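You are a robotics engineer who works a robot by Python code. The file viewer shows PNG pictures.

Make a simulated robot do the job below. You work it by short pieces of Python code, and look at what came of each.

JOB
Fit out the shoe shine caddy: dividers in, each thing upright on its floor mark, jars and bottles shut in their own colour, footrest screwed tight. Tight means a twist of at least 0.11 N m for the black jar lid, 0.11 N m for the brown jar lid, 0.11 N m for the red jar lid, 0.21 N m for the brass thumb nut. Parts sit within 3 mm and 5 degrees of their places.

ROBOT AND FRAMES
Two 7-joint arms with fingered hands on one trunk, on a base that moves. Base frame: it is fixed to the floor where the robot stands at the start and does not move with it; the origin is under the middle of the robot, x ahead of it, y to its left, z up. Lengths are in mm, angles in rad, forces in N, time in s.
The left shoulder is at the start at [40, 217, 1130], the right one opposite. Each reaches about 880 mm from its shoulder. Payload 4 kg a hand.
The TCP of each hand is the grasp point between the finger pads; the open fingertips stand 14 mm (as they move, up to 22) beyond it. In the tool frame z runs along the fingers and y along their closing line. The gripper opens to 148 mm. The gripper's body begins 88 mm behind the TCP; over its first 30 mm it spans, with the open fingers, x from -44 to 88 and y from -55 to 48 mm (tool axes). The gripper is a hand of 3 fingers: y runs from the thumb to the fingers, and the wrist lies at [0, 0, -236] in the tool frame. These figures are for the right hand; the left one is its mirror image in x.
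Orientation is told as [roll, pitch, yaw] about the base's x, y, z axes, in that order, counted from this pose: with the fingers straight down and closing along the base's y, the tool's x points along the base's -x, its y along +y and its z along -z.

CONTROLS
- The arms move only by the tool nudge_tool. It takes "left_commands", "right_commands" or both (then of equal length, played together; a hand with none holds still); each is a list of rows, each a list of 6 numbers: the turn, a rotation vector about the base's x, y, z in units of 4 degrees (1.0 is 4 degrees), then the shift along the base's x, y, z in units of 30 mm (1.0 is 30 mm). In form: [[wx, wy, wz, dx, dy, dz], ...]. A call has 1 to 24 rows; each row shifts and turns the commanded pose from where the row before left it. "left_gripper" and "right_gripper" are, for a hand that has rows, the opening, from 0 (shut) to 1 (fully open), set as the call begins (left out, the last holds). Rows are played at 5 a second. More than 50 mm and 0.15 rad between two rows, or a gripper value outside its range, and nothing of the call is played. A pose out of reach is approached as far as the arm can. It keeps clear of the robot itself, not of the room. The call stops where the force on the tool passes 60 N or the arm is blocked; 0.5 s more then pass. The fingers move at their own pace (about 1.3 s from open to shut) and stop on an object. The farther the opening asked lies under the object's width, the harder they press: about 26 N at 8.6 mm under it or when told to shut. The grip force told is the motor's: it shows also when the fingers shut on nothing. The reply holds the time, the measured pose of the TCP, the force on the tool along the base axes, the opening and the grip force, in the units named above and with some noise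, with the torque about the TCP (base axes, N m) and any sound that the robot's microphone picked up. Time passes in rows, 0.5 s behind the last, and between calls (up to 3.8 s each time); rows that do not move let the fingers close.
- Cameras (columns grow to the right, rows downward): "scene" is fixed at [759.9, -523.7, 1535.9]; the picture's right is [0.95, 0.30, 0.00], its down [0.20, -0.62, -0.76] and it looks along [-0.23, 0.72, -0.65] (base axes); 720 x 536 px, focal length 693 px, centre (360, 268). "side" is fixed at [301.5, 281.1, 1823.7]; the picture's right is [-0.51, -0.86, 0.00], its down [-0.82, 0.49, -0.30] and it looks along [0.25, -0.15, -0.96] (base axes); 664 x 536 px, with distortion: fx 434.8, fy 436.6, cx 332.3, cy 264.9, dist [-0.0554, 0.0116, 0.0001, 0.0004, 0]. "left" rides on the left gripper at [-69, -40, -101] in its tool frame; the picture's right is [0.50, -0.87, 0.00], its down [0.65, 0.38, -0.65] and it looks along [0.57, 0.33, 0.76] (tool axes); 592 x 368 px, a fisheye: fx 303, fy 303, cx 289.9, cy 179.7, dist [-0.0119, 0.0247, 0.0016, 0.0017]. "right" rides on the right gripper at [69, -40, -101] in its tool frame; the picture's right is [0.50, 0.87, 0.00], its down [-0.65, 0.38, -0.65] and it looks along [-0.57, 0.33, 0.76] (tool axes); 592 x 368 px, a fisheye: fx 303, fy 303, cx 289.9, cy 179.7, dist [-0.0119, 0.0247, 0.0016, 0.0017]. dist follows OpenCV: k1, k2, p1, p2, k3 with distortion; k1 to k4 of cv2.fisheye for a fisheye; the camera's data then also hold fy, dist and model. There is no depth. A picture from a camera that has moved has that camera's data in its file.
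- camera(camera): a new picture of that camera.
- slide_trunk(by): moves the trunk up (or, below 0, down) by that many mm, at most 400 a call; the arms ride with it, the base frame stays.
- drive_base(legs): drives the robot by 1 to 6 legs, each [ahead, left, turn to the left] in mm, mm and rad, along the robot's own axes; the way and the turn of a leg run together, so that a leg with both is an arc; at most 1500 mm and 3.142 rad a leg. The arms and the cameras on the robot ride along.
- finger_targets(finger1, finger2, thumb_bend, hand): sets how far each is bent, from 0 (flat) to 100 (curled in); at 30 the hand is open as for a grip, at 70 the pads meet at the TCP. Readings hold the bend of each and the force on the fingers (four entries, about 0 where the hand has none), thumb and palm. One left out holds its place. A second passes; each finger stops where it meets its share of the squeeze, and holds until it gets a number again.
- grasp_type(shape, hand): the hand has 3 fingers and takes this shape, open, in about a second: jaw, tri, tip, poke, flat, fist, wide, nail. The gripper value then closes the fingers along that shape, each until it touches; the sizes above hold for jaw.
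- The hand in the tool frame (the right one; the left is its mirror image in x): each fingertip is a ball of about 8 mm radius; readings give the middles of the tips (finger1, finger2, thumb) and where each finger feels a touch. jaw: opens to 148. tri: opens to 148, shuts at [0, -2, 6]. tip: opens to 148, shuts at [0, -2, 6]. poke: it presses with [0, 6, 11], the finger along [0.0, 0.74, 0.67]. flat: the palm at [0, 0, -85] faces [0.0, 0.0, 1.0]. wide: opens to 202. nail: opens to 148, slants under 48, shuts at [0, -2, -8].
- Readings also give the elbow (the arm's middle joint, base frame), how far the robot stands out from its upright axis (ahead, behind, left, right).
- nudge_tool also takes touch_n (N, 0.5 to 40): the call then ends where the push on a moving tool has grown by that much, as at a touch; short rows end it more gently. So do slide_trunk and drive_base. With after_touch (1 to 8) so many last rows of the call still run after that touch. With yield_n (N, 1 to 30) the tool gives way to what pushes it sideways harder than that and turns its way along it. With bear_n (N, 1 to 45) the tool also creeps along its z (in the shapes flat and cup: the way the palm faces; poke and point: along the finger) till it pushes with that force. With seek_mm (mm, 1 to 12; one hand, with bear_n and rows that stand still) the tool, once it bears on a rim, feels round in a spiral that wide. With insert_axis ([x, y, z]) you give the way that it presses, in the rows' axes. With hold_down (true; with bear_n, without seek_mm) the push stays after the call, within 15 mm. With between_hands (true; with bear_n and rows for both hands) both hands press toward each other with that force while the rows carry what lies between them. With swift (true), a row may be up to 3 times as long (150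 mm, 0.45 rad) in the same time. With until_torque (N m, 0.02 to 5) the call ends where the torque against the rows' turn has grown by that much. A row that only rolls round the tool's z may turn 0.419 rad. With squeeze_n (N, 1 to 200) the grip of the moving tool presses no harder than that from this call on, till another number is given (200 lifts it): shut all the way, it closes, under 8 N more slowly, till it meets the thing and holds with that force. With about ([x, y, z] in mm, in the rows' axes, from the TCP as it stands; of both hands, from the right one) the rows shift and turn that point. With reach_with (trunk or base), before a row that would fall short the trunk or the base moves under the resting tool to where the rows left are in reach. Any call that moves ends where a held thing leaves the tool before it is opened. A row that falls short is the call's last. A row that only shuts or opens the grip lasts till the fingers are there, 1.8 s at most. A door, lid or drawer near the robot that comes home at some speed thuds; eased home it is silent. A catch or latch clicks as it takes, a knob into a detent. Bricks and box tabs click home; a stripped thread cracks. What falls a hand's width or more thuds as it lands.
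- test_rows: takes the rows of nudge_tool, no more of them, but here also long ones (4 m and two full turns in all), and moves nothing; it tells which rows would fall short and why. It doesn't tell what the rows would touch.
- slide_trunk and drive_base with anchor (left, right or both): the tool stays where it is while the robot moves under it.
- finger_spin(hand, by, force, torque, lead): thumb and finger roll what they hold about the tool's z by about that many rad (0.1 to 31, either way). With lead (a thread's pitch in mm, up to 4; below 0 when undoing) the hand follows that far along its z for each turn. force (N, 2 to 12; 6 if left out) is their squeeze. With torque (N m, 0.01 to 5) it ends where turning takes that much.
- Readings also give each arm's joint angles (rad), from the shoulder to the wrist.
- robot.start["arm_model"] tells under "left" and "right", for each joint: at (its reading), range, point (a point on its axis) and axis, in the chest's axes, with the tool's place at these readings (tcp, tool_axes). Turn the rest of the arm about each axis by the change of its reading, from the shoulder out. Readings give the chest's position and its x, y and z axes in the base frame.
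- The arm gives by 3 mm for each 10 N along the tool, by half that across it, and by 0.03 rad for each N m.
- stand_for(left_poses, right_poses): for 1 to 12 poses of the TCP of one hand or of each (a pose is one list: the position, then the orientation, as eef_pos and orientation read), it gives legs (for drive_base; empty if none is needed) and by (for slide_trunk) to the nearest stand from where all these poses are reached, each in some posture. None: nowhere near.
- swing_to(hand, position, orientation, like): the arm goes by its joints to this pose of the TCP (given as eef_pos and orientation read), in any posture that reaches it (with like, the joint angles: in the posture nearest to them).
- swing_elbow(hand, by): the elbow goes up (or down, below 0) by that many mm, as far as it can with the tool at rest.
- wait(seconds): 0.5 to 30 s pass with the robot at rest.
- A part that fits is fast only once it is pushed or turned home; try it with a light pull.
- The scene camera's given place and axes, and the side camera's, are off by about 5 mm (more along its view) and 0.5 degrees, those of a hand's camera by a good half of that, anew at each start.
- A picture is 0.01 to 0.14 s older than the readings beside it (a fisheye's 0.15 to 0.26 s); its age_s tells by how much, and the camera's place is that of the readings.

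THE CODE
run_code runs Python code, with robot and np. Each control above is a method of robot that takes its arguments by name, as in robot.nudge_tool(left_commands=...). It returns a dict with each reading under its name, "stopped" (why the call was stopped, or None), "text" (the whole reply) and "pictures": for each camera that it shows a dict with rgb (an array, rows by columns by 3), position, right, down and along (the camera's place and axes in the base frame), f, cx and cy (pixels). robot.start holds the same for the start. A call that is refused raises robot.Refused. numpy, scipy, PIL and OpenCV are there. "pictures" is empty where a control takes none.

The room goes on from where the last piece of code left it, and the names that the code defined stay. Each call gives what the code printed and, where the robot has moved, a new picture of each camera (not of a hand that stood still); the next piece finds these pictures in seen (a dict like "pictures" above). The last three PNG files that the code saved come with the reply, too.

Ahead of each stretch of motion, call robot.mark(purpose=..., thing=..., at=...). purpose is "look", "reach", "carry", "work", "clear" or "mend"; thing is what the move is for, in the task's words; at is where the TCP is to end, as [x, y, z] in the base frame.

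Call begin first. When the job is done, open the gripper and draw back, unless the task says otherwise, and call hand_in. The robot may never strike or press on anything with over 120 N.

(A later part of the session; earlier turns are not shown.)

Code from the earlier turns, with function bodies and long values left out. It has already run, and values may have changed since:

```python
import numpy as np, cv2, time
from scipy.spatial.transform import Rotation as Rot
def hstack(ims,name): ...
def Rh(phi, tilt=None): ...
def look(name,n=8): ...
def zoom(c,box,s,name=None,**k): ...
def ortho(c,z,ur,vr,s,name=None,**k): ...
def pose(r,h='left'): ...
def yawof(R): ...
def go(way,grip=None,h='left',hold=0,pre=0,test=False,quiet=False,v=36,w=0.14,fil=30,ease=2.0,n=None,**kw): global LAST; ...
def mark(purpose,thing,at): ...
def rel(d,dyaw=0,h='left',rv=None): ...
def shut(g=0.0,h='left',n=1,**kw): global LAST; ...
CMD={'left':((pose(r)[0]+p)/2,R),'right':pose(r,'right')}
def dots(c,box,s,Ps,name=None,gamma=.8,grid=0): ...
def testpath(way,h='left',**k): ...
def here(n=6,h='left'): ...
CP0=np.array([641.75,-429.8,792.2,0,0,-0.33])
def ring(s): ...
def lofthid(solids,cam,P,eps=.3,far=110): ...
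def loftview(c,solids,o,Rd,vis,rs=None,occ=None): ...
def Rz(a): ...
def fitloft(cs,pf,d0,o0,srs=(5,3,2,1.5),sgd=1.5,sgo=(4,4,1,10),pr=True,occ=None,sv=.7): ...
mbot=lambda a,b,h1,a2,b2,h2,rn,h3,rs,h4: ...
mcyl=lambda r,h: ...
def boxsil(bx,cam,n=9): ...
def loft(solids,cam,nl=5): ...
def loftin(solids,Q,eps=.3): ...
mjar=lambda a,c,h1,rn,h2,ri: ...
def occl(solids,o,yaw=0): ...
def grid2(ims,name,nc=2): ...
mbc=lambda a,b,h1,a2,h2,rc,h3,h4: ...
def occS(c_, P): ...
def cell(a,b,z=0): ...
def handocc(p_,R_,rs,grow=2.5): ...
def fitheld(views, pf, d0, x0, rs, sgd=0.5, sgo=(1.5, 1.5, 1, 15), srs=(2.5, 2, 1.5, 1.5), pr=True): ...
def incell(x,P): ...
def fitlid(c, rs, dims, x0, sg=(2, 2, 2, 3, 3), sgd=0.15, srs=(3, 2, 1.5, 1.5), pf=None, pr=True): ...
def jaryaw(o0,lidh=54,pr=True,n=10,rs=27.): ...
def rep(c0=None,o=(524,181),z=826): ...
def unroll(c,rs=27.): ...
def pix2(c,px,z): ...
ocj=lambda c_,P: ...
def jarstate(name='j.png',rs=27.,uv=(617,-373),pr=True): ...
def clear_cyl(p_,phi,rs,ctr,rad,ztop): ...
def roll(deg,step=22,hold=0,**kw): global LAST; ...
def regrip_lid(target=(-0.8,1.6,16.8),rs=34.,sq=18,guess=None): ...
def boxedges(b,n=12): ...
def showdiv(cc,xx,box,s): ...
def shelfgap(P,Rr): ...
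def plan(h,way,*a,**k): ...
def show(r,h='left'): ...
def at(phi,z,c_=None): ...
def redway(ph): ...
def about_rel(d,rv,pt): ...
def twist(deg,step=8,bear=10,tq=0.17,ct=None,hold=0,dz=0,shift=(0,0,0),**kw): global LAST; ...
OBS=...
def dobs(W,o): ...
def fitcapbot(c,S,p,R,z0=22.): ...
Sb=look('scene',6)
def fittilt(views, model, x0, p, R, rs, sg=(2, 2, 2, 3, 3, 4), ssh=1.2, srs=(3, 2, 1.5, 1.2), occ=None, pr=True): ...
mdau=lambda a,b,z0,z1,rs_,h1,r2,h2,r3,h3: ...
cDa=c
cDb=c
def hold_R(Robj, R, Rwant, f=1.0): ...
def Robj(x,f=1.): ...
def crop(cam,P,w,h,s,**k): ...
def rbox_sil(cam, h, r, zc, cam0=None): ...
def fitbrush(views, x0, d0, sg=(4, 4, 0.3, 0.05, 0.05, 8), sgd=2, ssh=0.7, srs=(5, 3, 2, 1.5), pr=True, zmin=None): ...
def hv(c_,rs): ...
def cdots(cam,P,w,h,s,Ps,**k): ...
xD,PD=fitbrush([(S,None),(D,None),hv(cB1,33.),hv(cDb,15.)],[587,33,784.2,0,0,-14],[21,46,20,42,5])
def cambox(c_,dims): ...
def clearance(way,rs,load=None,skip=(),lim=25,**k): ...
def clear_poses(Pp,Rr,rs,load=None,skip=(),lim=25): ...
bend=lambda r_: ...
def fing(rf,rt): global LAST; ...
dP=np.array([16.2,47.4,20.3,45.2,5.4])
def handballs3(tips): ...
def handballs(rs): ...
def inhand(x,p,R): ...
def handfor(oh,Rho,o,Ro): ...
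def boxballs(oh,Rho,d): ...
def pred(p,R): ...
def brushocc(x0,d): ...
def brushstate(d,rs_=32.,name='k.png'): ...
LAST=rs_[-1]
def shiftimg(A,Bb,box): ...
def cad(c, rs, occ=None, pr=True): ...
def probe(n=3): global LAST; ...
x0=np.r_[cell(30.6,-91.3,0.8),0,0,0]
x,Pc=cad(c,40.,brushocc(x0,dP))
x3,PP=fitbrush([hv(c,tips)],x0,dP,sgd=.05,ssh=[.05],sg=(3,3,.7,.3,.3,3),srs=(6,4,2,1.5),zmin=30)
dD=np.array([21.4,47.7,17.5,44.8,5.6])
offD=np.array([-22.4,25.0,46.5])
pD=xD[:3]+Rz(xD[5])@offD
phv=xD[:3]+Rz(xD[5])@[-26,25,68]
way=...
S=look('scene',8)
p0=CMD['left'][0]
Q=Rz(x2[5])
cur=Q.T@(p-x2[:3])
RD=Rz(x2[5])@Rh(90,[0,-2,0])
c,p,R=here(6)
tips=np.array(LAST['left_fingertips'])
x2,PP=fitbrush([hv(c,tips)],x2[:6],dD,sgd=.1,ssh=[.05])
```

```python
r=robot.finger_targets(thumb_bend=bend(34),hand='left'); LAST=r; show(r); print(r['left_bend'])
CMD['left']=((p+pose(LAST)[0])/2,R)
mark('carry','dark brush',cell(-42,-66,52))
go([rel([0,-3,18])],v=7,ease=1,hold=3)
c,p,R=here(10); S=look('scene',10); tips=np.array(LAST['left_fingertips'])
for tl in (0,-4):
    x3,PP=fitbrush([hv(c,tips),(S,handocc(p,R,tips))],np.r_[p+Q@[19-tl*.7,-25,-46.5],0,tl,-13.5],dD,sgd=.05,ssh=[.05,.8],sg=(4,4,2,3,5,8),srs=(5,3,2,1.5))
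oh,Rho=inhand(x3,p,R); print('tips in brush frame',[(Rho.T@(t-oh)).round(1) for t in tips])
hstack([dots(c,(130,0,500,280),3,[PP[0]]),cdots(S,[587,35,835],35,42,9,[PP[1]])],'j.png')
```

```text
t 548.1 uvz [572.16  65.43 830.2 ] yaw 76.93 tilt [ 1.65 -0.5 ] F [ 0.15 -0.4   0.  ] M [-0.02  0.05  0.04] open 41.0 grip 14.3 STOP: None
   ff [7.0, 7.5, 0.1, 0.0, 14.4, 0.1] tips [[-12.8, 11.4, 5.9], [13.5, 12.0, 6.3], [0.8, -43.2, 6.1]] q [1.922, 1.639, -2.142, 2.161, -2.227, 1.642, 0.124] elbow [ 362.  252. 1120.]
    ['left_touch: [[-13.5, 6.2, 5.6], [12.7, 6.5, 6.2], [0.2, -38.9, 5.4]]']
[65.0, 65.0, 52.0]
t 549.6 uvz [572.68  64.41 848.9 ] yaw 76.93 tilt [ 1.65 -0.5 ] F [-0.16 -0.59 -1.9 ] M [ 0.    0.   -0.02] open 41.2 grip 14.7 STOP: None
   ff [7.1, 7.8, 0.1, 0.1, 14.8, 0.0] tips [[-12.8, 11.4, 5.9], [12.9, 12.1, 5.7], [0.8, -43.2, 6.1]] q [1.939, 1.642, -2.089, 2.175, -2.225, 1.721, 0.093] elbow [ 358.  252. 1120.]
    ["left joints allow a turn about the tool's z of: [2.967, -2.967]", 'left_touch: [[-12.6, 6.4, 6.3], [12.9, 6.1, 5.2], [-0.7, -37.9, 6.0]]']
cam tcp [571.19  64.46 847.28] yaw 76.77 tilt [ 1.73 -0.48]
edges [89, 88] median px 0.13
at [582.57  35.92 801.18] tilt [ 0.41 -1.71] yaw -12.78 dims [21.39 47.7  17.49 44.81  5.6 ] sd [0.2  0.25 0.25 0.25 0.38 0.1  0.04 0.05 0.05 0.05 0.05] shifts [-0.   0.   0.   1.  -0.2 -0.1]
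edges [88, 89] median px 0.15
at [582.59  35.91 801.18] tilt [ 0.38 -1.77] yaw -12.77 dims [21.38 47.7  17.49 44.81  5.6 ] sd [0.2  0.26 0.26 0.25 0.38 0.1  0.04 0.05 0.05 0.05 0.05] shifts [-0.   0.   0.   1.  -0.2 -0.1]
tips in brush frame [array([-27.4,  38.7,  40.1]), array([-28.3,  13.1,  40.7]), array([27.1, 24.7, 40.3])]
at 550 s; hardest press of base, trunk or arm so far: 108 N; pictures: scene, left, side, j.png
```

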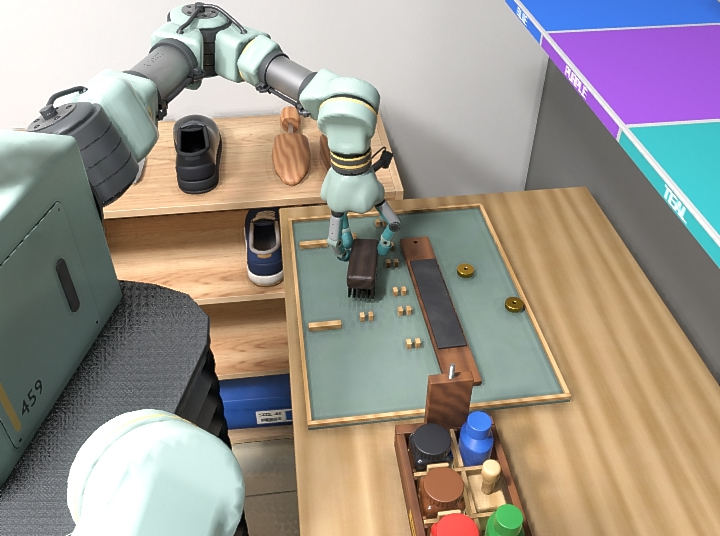

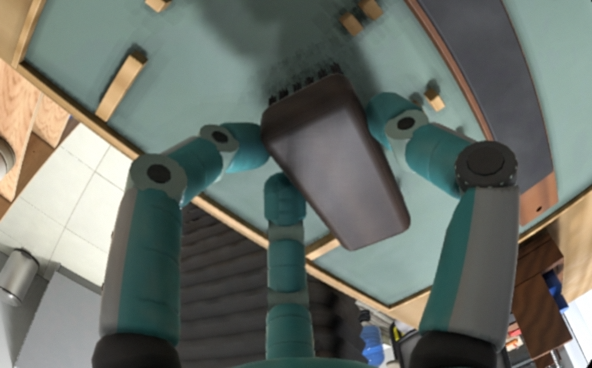

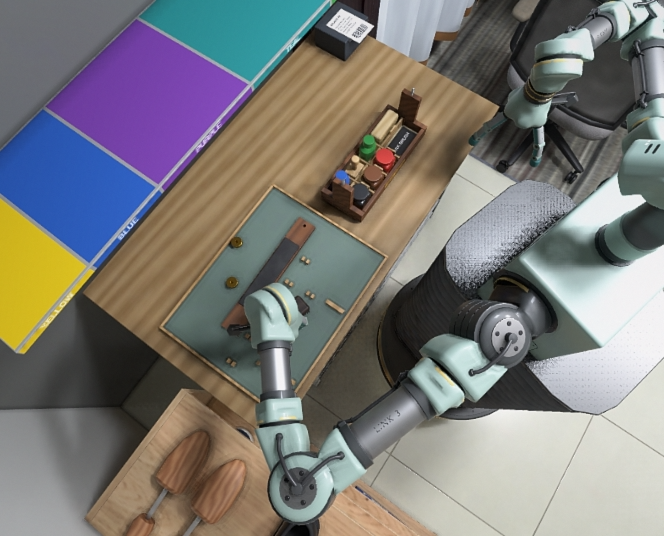

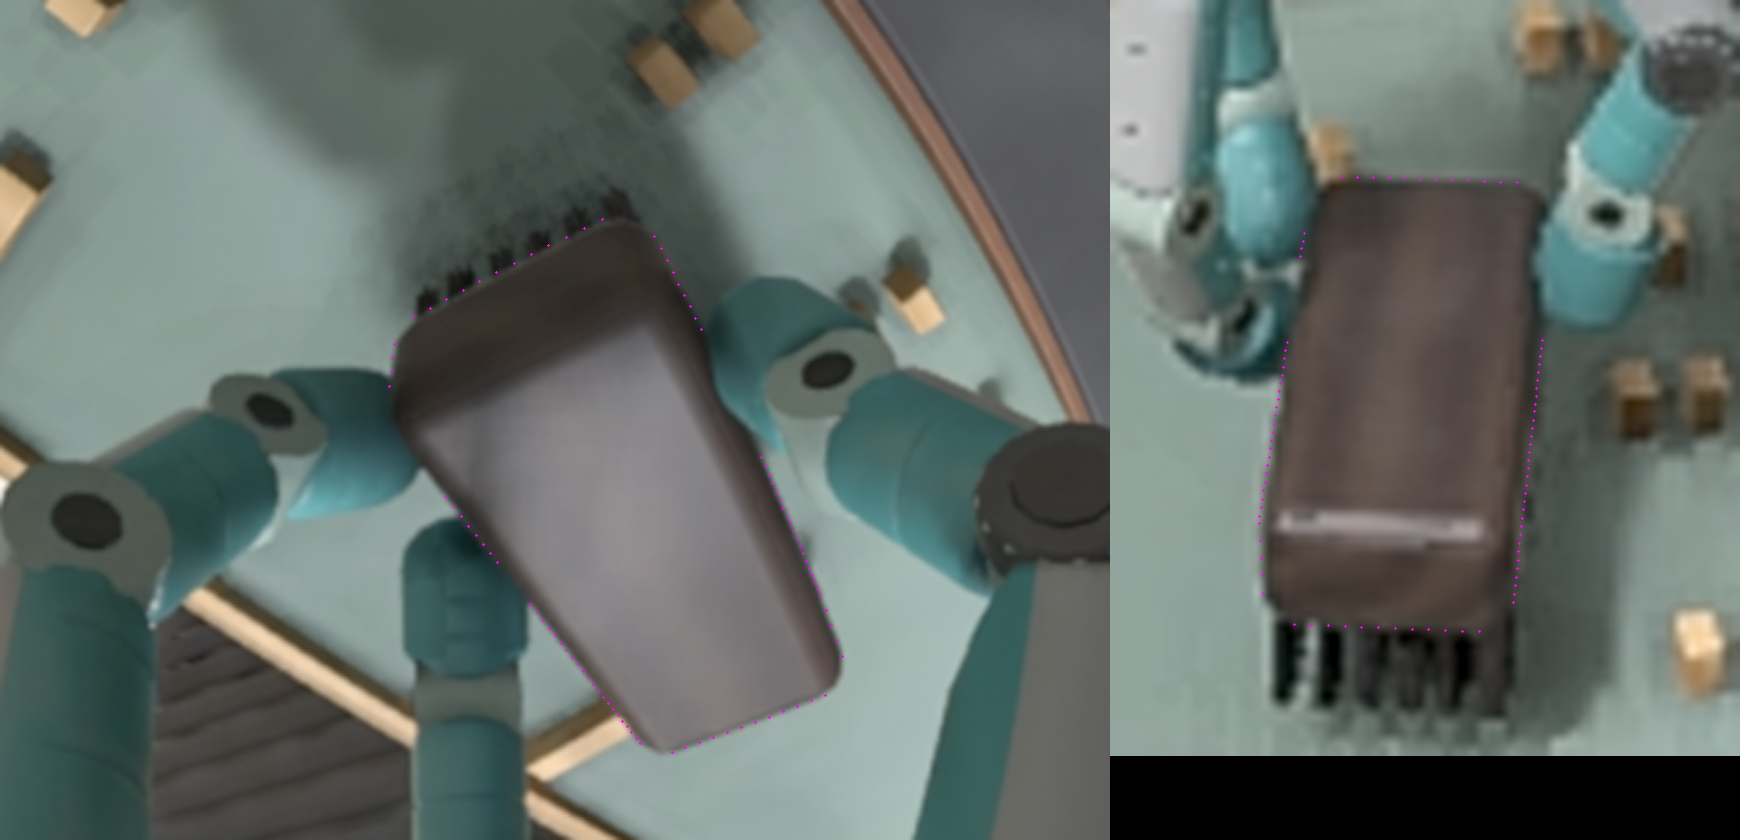

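```python
OBS.pop('dark',None); CMD['left']=((p+pose(LAST)[0])/2,R)
Rw=Rot.from_rotvec([0,-4.5,0],degrees=True).as_matrix()@Rz(-0.33)
pc,Rc=handfor(oh,Rho,cell(-24.5,-91.35,2.8),Rw); print(incell(CP0,pc),yawof(Rc),np.degrees(Rc[:2,2]))
clear_poses([pc],[Rc],tips,lim=15)
ph=pc+[0,1.0,44]
way=[([570,50,895],None),([558,-150,938],Rc),([558,-320,945],None),([ph[0]-3,-455,922],None),([ph[0],ph[1],905],None),(ph,None)]
clearance(way,tips,load=boxballs(oh,Rho,dD),fil=12,lim=15); testpath(way)
go(way,fil=12,v=38,hold=5)
c,p,R,x,x3=brushstate(dD,rs_=30.)
```

```text
[-44.19 -65.43  47.65] 89.16171606210888 [ 4.65 -0.85]
shelf 249 {'tabL': (3.9, [597.0, -495.0, 840.0]), 'tabX': (14.4, [597.0, -495.0, 840.0]), 'divL': (7.4, [597.0, -495.0, 840.0]), 'wallN': (2.3, [597.0, -495.0, 840.0]), 'paleC': (3.5, [597.0, -495.0, 840.0])}
shelf 229 {'postR': (6.7, [597.0, -494.0, 890.0]), 'studR': (11.2, [597.0, -494.0, 890.0]), 'tabL': (9.5, [597.0, -494.0, 884.0]), 'tabX': (7.3, [597.0, -494.0, 884.0])}
6 every row is in reach
t 555.4 uvz [ 595.85 -495.43  883.5 ] yaw 88.96 tilt [ 4.63 -0.54] F [ 0.9 -0.2  0. ] M [0.01 0.03 0.05] open 40.8 grip 14.6 STOP: None
   ff [7.0, 7.6, 0.1, 0.0, 14.5, 0.1] tips [[-12.8, 11.4, 5.9], [12.9, 12.1, 5.7], [-0.3, -41.6, 6.0]] q [1.681, 0.049, -1.763, 1.503, -2.04, 1.674, 1.223] elbow [ 590. -216. 1166.]
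    ["left joints allow a turn about the tool's z of: [4.189, -2.269]", 'left_touch: [[-13.1, 6.5, 6.5], [13.5, 6.2, 7.4], [0.4, -38.5, 5.9]]']
cam tcp [ 596.79 -496.59  884.78] yaw 88.89 tilt [ 4.74 -0.54]
edges [81] median px 0.29
caddy [ 642.91 -430.26  792.67   -0.03   -0.15   -0.25] sd [0.11 0.21 0.32 0.17 0.12 0.1 ]
edges [47] median px 0.12
at [ 616.83 -522.07  839.73] tilt [ 0.73 -5.25] yaw -0.66 dims [21.41 47.7  17.5  44.8   5.6 ] sd [0.4  0.8  0.72 0.57 0.64 0.25 0.05 0.05 0.05 0.05 0.05] shifts [ 0.  0. -0.]
pred [-26.11 -92.33  47.16] [ 0.31 -4.6  -0.62] fit [-25.57 -91.94  47.08] [ 0.75 -5.11 -0.41] top [-29.12 -92.48  86.92] tcp [-45.6  -66.57  92.2 ]
at 555 s; hardest press of base, trunk or arm so far: 108 N; pictures: scene, left, side, k.png
```

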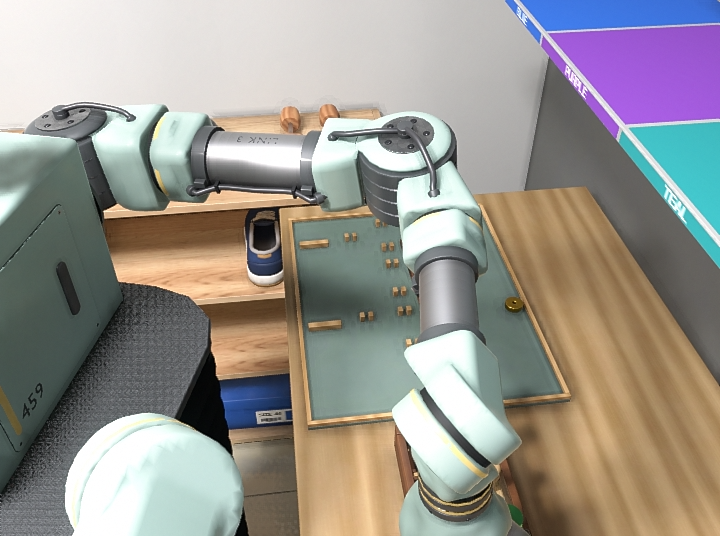

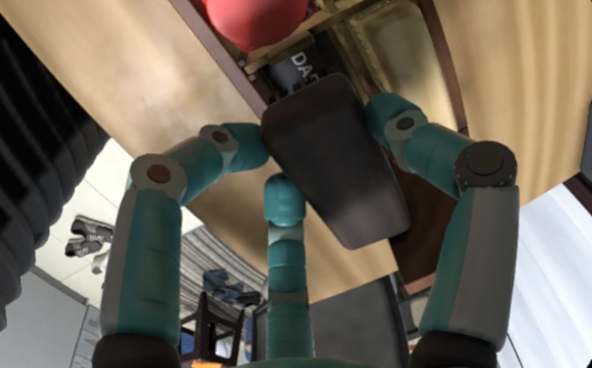

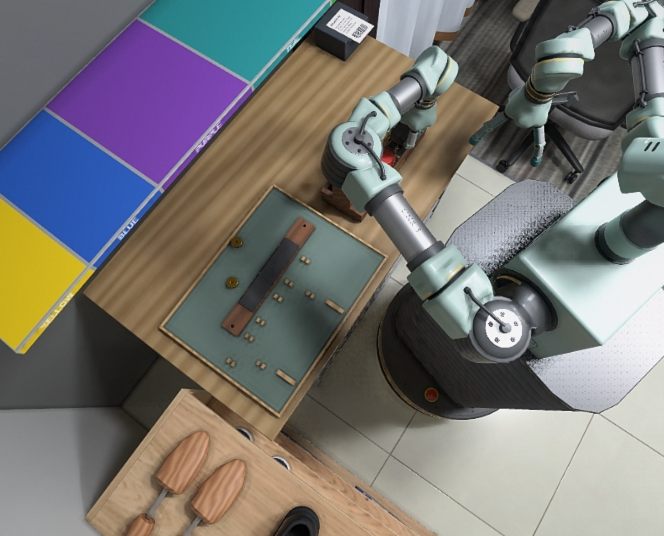

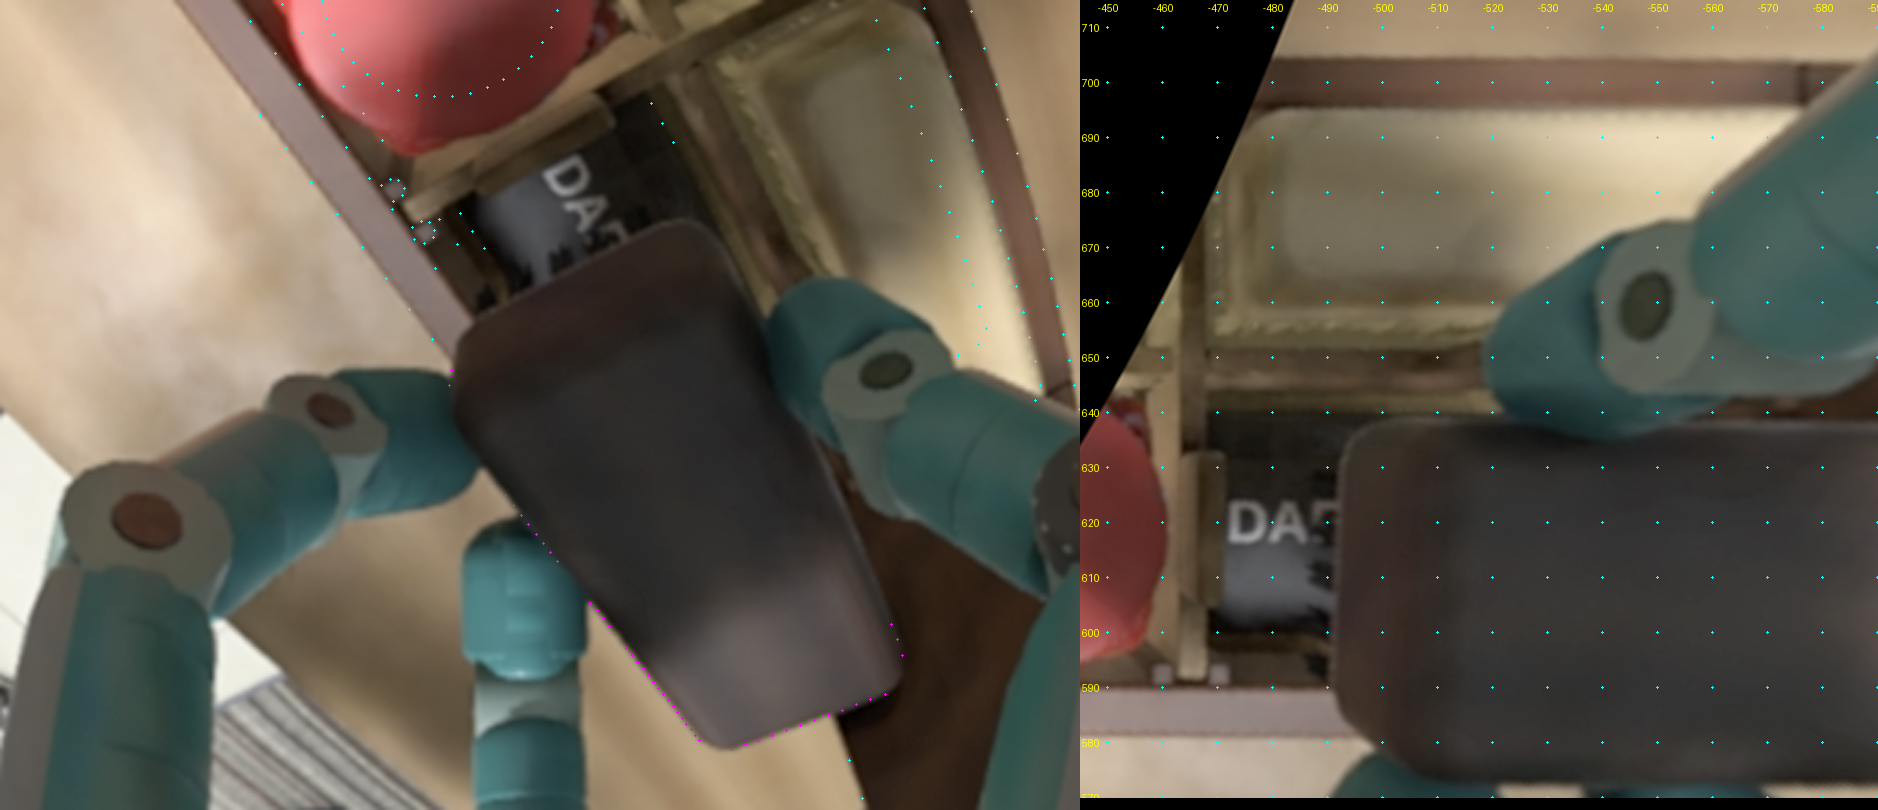

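```python
CMD['left']=((p+pose(LAST)[0])/2,R)
a_=about_rel([1.5,0.5,-5],[-0.3,0.2,0.25],oh)
go([a_,(a_[0]+[0,0,-33],None)],v=5,fil=1,ease=1,touch_n=2.5,hold=2)
c,p,R,x,x3=brushstate(dD,rs_=30.)
```

```text
t 557.7 uvz [ 599.5  -496.36  846.2 ] yaw 89.02 tilt [ 4.62 -0.82] F [-0.1   0.27 -0.2 ] M [-0.02 -0.01 -0.01] open 40.8 grip 14.6 STOP: None
   ff [7.0, 7.6, 0.0, 0.1, 14.5, 0.0] tips [[-12.8, 11.4, 5.9], [12.9, 12.1, 5.7], [-0.3, -41.6, 6.0]] q [1.611, 0.047, -1.789, 1.487, -2.082, 1.618, 1.248] elbow [ 588. -215. 1142.]
    ["left joints allow a turn about the tool's z of: [4.363, -2.094]", 'left_touch: [[-13.3, 5.7, 6.2], [13.6, 6.5, 6.0], [0.6, -37.9, 6.0]]']
cam tcp [ 598.94 -496.62  846.09] yaw 88.99 tilt [ 4.57 -0.95]
edges [66] median px 0.11
caddy [ 641.9  -431.02  792.2    -0.08   -0.17   -0.26] sd [0.08 0.19 0.19 0.09 0.1  0.06]
edges [46] median px 0.17
at [ 618.63 -523.1   800.83] tilt [ 0.98 -4.95] yaw -0.67 dims [21.41 47.69 17.5  44.8   5.6 ] sd [0.39 0.91 0.76 0.62 0.58 0.3  0.05 0.05 0.05 0.05 0.05] shifts [ 0. -0. -0.]
pred [-23.12 -91.88   8.99] [-0.1  -4.42 -0.49] fit [-22.82 -92.2    8.56] [ 1.06 -4.78 -0.41] top [-26.15 -92.95  48.42] tcp [-42.5  -65.87  53.92]
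at 558 s; hardest press of base, trunk or arm so far: 108 N; pictures: scene, left, side, k.png
```

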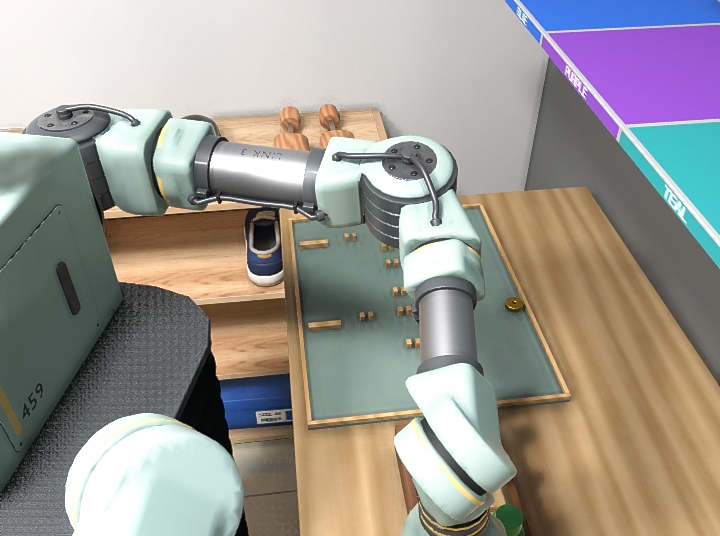

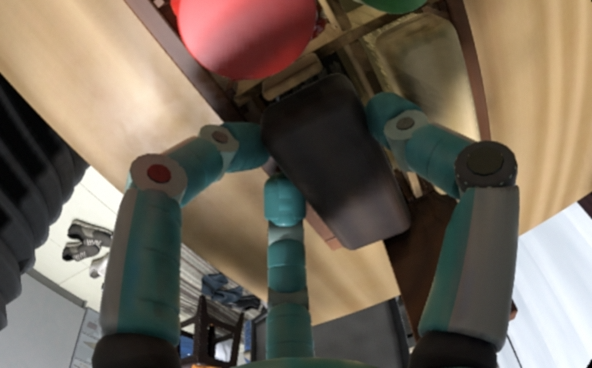

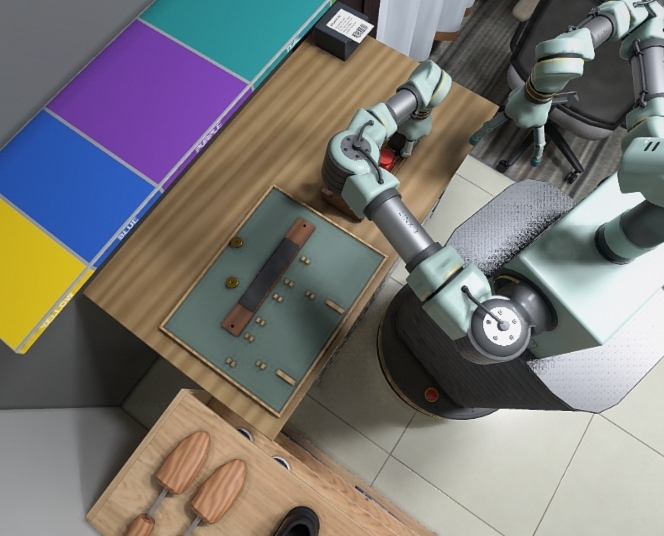

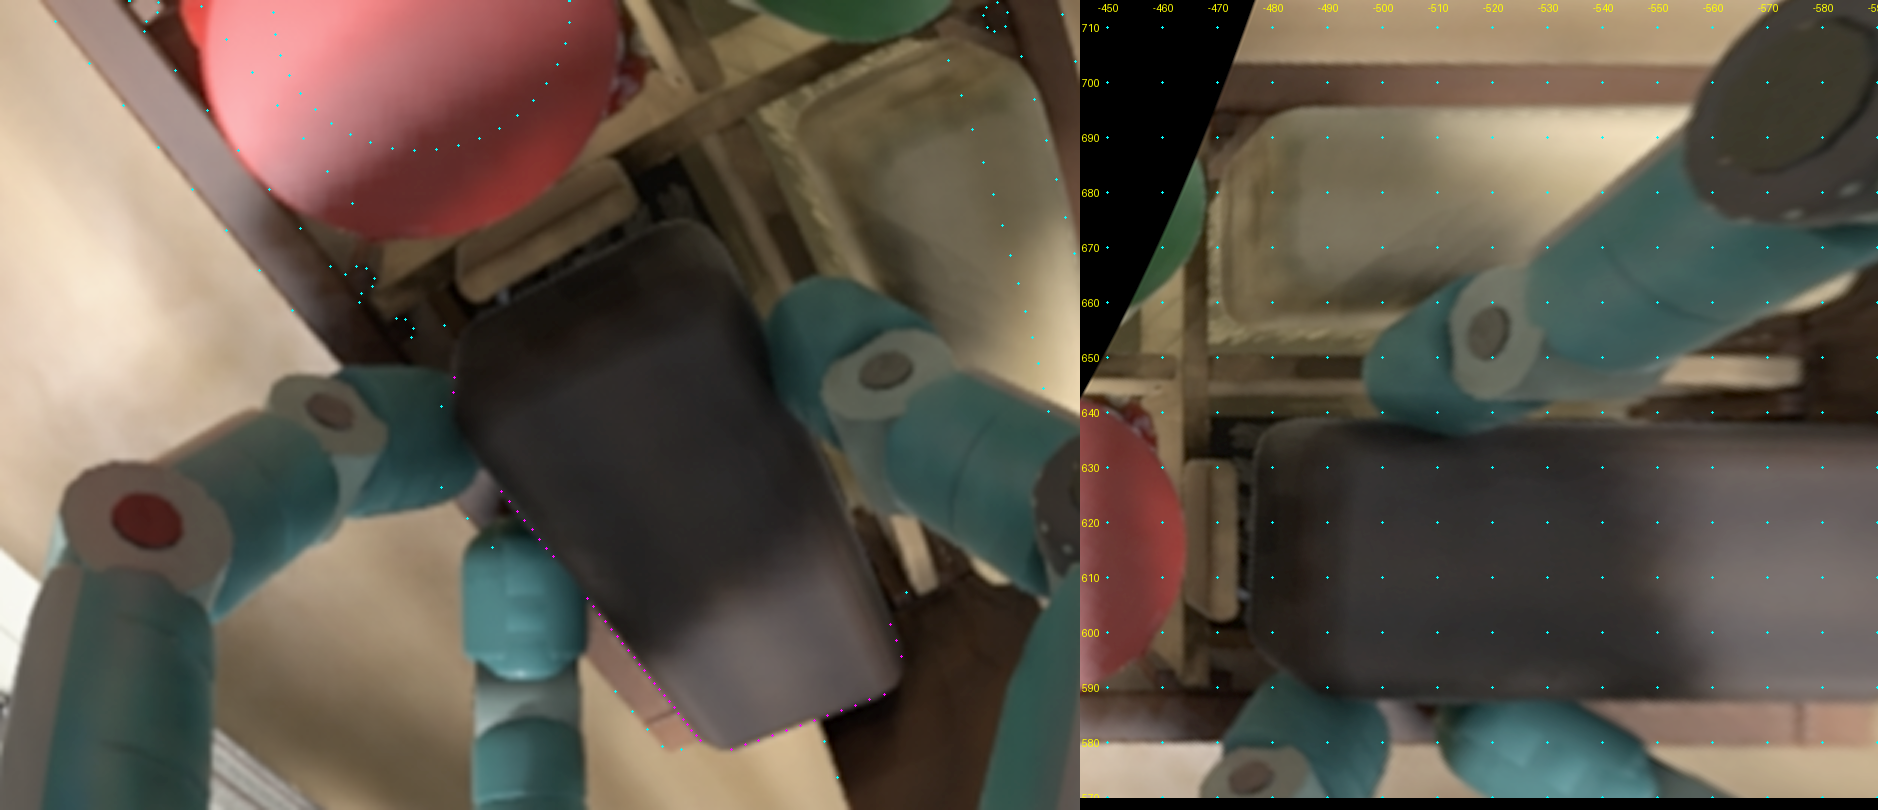

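```python
CMD['left']=((p+pose(LAST)[0])/2,R)
go([rel([-1.3,0.4,-1.5]),rel([-1.3,0.4,-7.5])],v=1.5,fil=0,ease=0,touch_n=1.8)
c,p,R,x,x3=brushstate(dD,rs_=30.)
```

```text
t 559.5 uvz [ 598.46 -494.56  843.5 ] yaw 89.02 tilt [ 4.62 -0.82] F [ 0.24 -0.66  1.3 ] M [0.07 0.02 0.  ] open 41.0 grip 14.6 STOP: stopped in row 6 (left hand): the force on the tool changed by as much as was asked; the commanded pose now lies on the row's line, as far along as the tool got
   ff [8.9, 6.4, 0.0, 0.0, 13.3, 0.0] tips [[-13.1, 11.9, 6.4], [12.3, 12.1, 6.6], [-0.6, -42.3, 6.8]] q [1.604, 0.049, -1.792, 1.491, -2.087, 1.614, 1.255] elbow [ 589. -215. 1137.]
    ["left joints allow a turn about the tool's z of: [4.363, -2.094]", 'left_touch: [[-13.0, 8.5, 9.6], [12.8, 6.0, 7.3], [0.7, -38.0, 7.2]]']
cam tcp [ 596.51 -495.73  842.63] yaw 88.94 tilt [ 4.53 -0.89]
edges [59] median px 0.19
caddy [ 641.07 -430.67  793.57   -0.     -0.17   -0.27] sd [0.08 0.13 0.19 0.09 0.12 0.06]
edges [50] median px 0.15
at [ 616.31 -521.9   797.55] tilt [ 0.69 -4.48] yaw -1.36 dims [21.41 47.7  17.5  44.8   5.6 ] sd [0.39 0.87 0.75 0.57 0.58 0.26 0.05 0.05 0.05 0.05 0.05] shifts [ 0. -0. -0.]
pred [-24.77 -91.3    4.25] [-0.04 -4.39 -0.55] fit [-24.32 -91.35   4.05] [ 0.69 -4.32 -1.09] top [-27.33 -91.85  43.93] tcp [-44.11 -65.27  49.19]
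at 559 s; hardest press of base, trunk or arm so far: 108 N; pictures: scene, left, side, k.png
```

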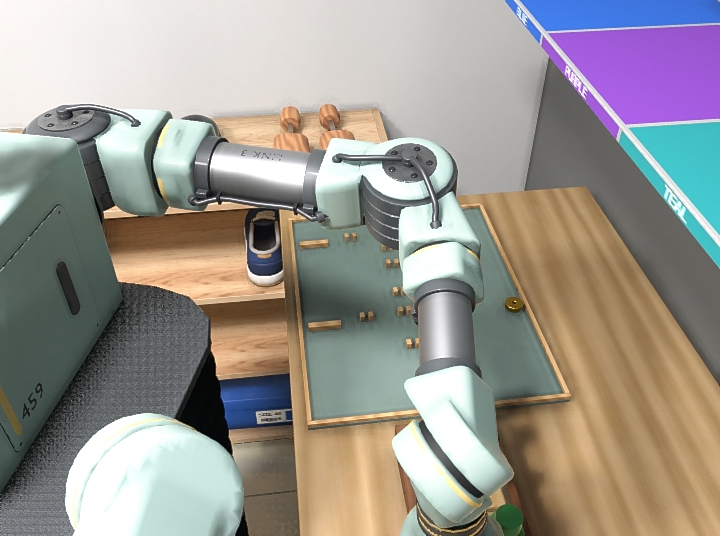

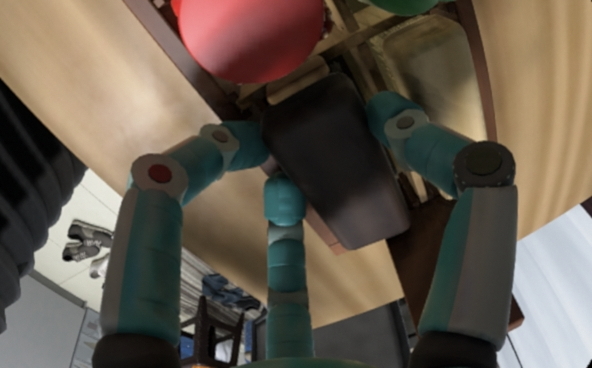

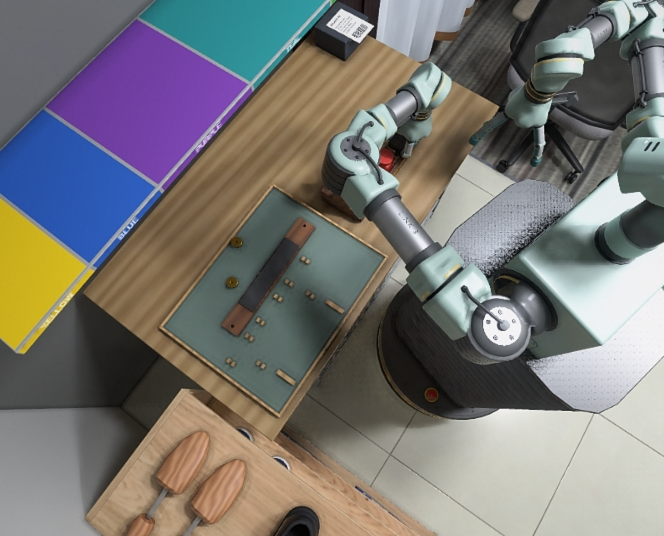

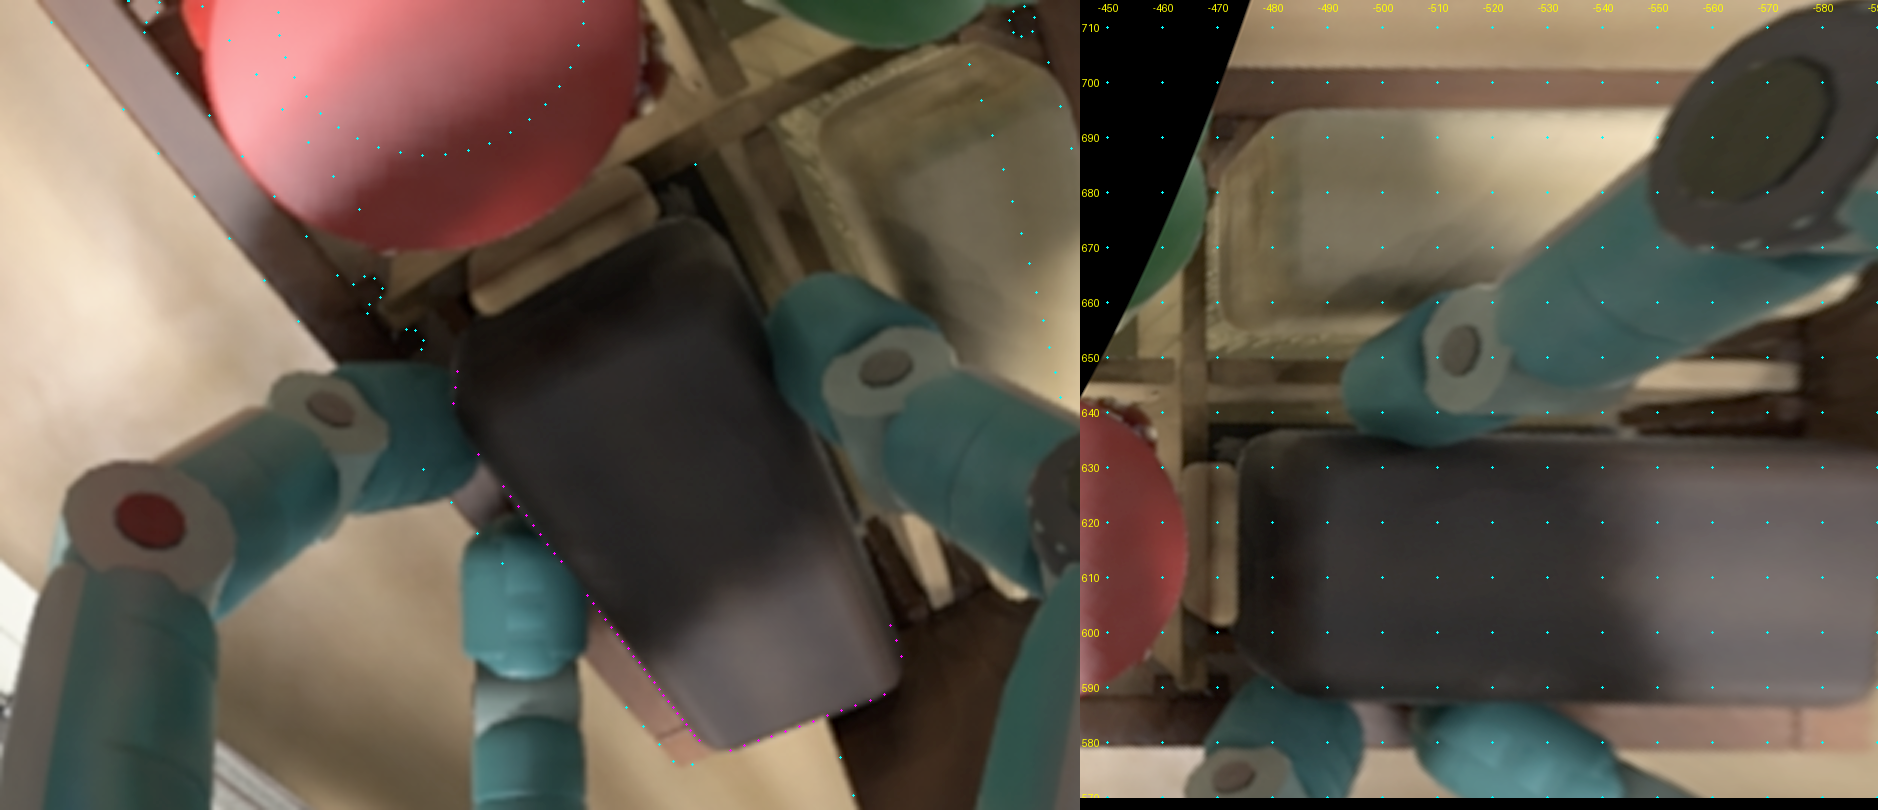

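```python
mark('clear','dark brush',p+[0,0,45])
CMD['left']=((p+pose(LAST)[0])/2,R)
go([rel([0,0,1.2])],n=1,quiet=True)
fing(28,45.5)
r=robot.wait(seconds=.5); LAST=r; show(r)
def restbrush(a,d,rs_,name='k.png'):
    c,p,R=here(10); tips=np.array(LAST['left_fingertips'])
    x0=np.r_[cell(a,-91.3,1.2),0,0,-.3]; x,Pc=cad(c,rs_,brushocc(x0,d))
    x0[:3]+=x[:3]-np.array(CP0[:3])
    x3,PP=fitbrush([hv(c,tips)],x0,d,sgd=.05,ssh=[.05],sg=(3,3,1,1,1.5,3),srs=(6,4,2,1.5),zmin=30)
    print('brush in caddy',incell(x,x3),x3[3:6]-x[3:6],'top',incell(x,x3[:3]+Robj(x3)@[0,0,40]))
    hstack([dots(c,(130,0,490,270),3,[PP[0],Pc],gamma=.55),ortho(c,x[2]+42,(570,715),(-590,-445),5.5,gamma=.5)],name); return c,p,R,x,x3
c,p,R,x,x3=restbrush(-24.5,dD,35.)
```

```text
t 561.4 uvz [ 599.08 -494.41  843.5 ] yaw 89.02 tilt [ 4.62 -0.82] F [-1.64 -0.45  3.3 ] M [0.03 0.06 0.03] open 53.5 grip 2.5 STOP: None
   ff [3.7, 0.0, 0.1, 0.0, 0.1, 0.0] tips [[-21.1, 16.6, 7.7], [21.8, 16.9, 7.5], [-0.4, -48.7, 7.3]] q [1.606, 0.051, -1.791, 1.492, -2.086, 1.614, 1.253] elbow [ 588. -214. 1140.]
    ['left_touch: [[-19.3, 20.6, 17.0], -, -]']
   bend [59.0, 59.0, 50.0]
t 561.9 uvz [ 598.44 -493.89  842.6 ] yaw 89.02 tilt [ 4.62 -0.82] F [-0.15  0.4   0.5 ] M [0.01 0.04 0.  ] open 52.9 grip 0.1 STOP: None
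   ff [0.7, 0.0, 0.0, 0.0, 0.1, 0.0] tips [[-23.2, 14.5, 7.0], [21.8, 16.9, 7.5], [-0.4, -48.7, 7.3]] q [1.606, 0.051, -1.792, 1.492, -2.087, 1.614, 1.255] elbow [ 588. -215. 1137.]
    ['left_touch: [[-19.4, 18.4, 16.0], -, -]']
cam tcp [ 597.58 -494.37  841.74] yaw 88.97 tilt [ 4.61 -0.93]
edges [65] median px 0.13
caddy [ 642.36 -429.46  790.9     0.03   -0.19   -0.38] sd [0.08 0.16 0.19 0.09 0.09 0.06]
edges [77] median px 0.27
at [ 617.12 -517.83  792.92] tilt [-1.65 -0.72] yaw -0.3 dims [21.39 47.71 17.5  44.8   5.6 ] sd [0.68 0.64 0.36 0.58 1.03 0.13 0.05 0.05 0.05 0.05 0.05] shifts [-0.  0.  0.]
brush in caddy [-24.66 -88.54   2.14] [-1.68 -0.53  0.08] top [-25.04 -87.37  42.12]
at 562 s; hardest press of base, trunk or arm so far: 108 N; pictures: scene, left, side, k.png
```

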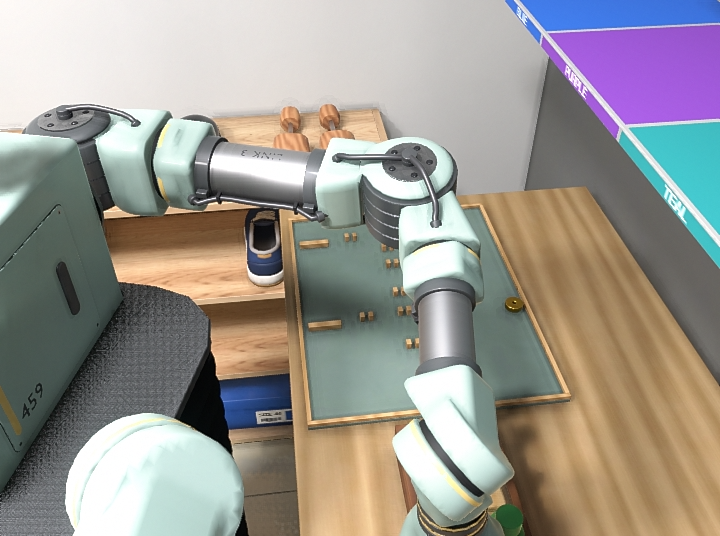

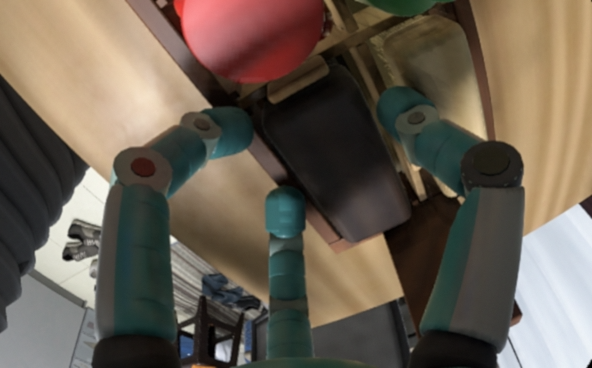

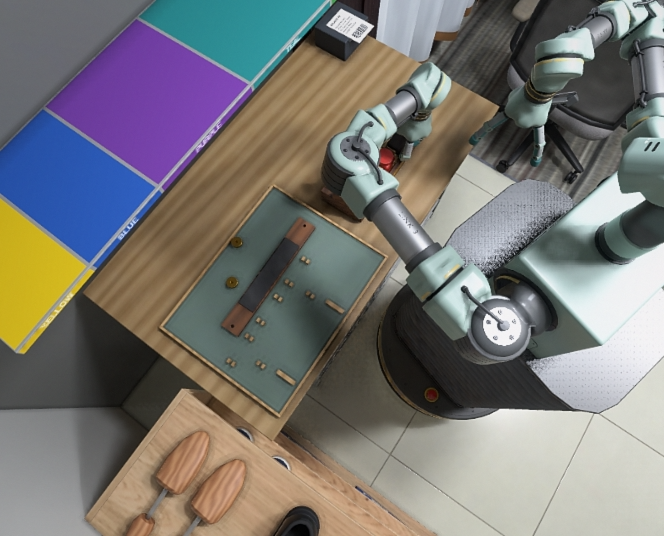

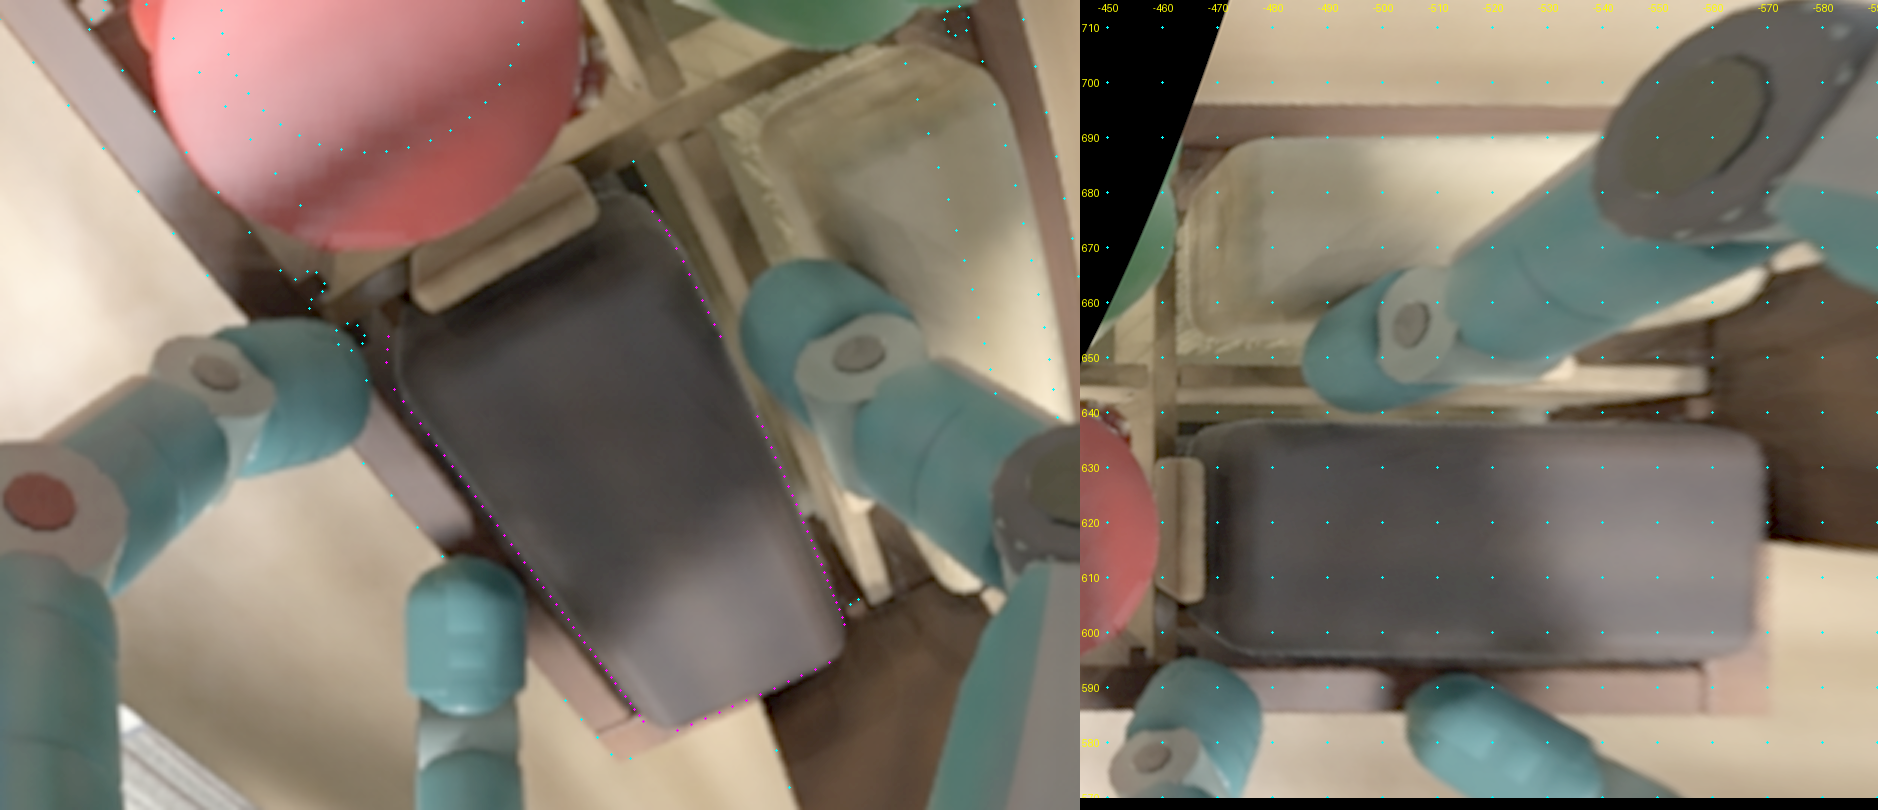

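```python
S=look('scene',10); D=look('side',10); RC=look('right',6)
hstack([zoom(cDa,(355,45,500,145),6,gamma=.6,grid=10),zoom(cDb,(350,40,495,140),6,gamma=.6,grid=10)],'j.png')
hstack([ortho(cDa,796,(645,725),(70,160),8,gamma=.6),ortho(Sb,796,(645,725),(70,160),8,gamma=.8)],'k.png')
zoom(RC,(0,0,592,368),2,'m.png',grid=0)
```

```text
at 562 s; hardest press of base, trunk or arm so far: 108 N; pictures: j.png, k.png, m.png
```

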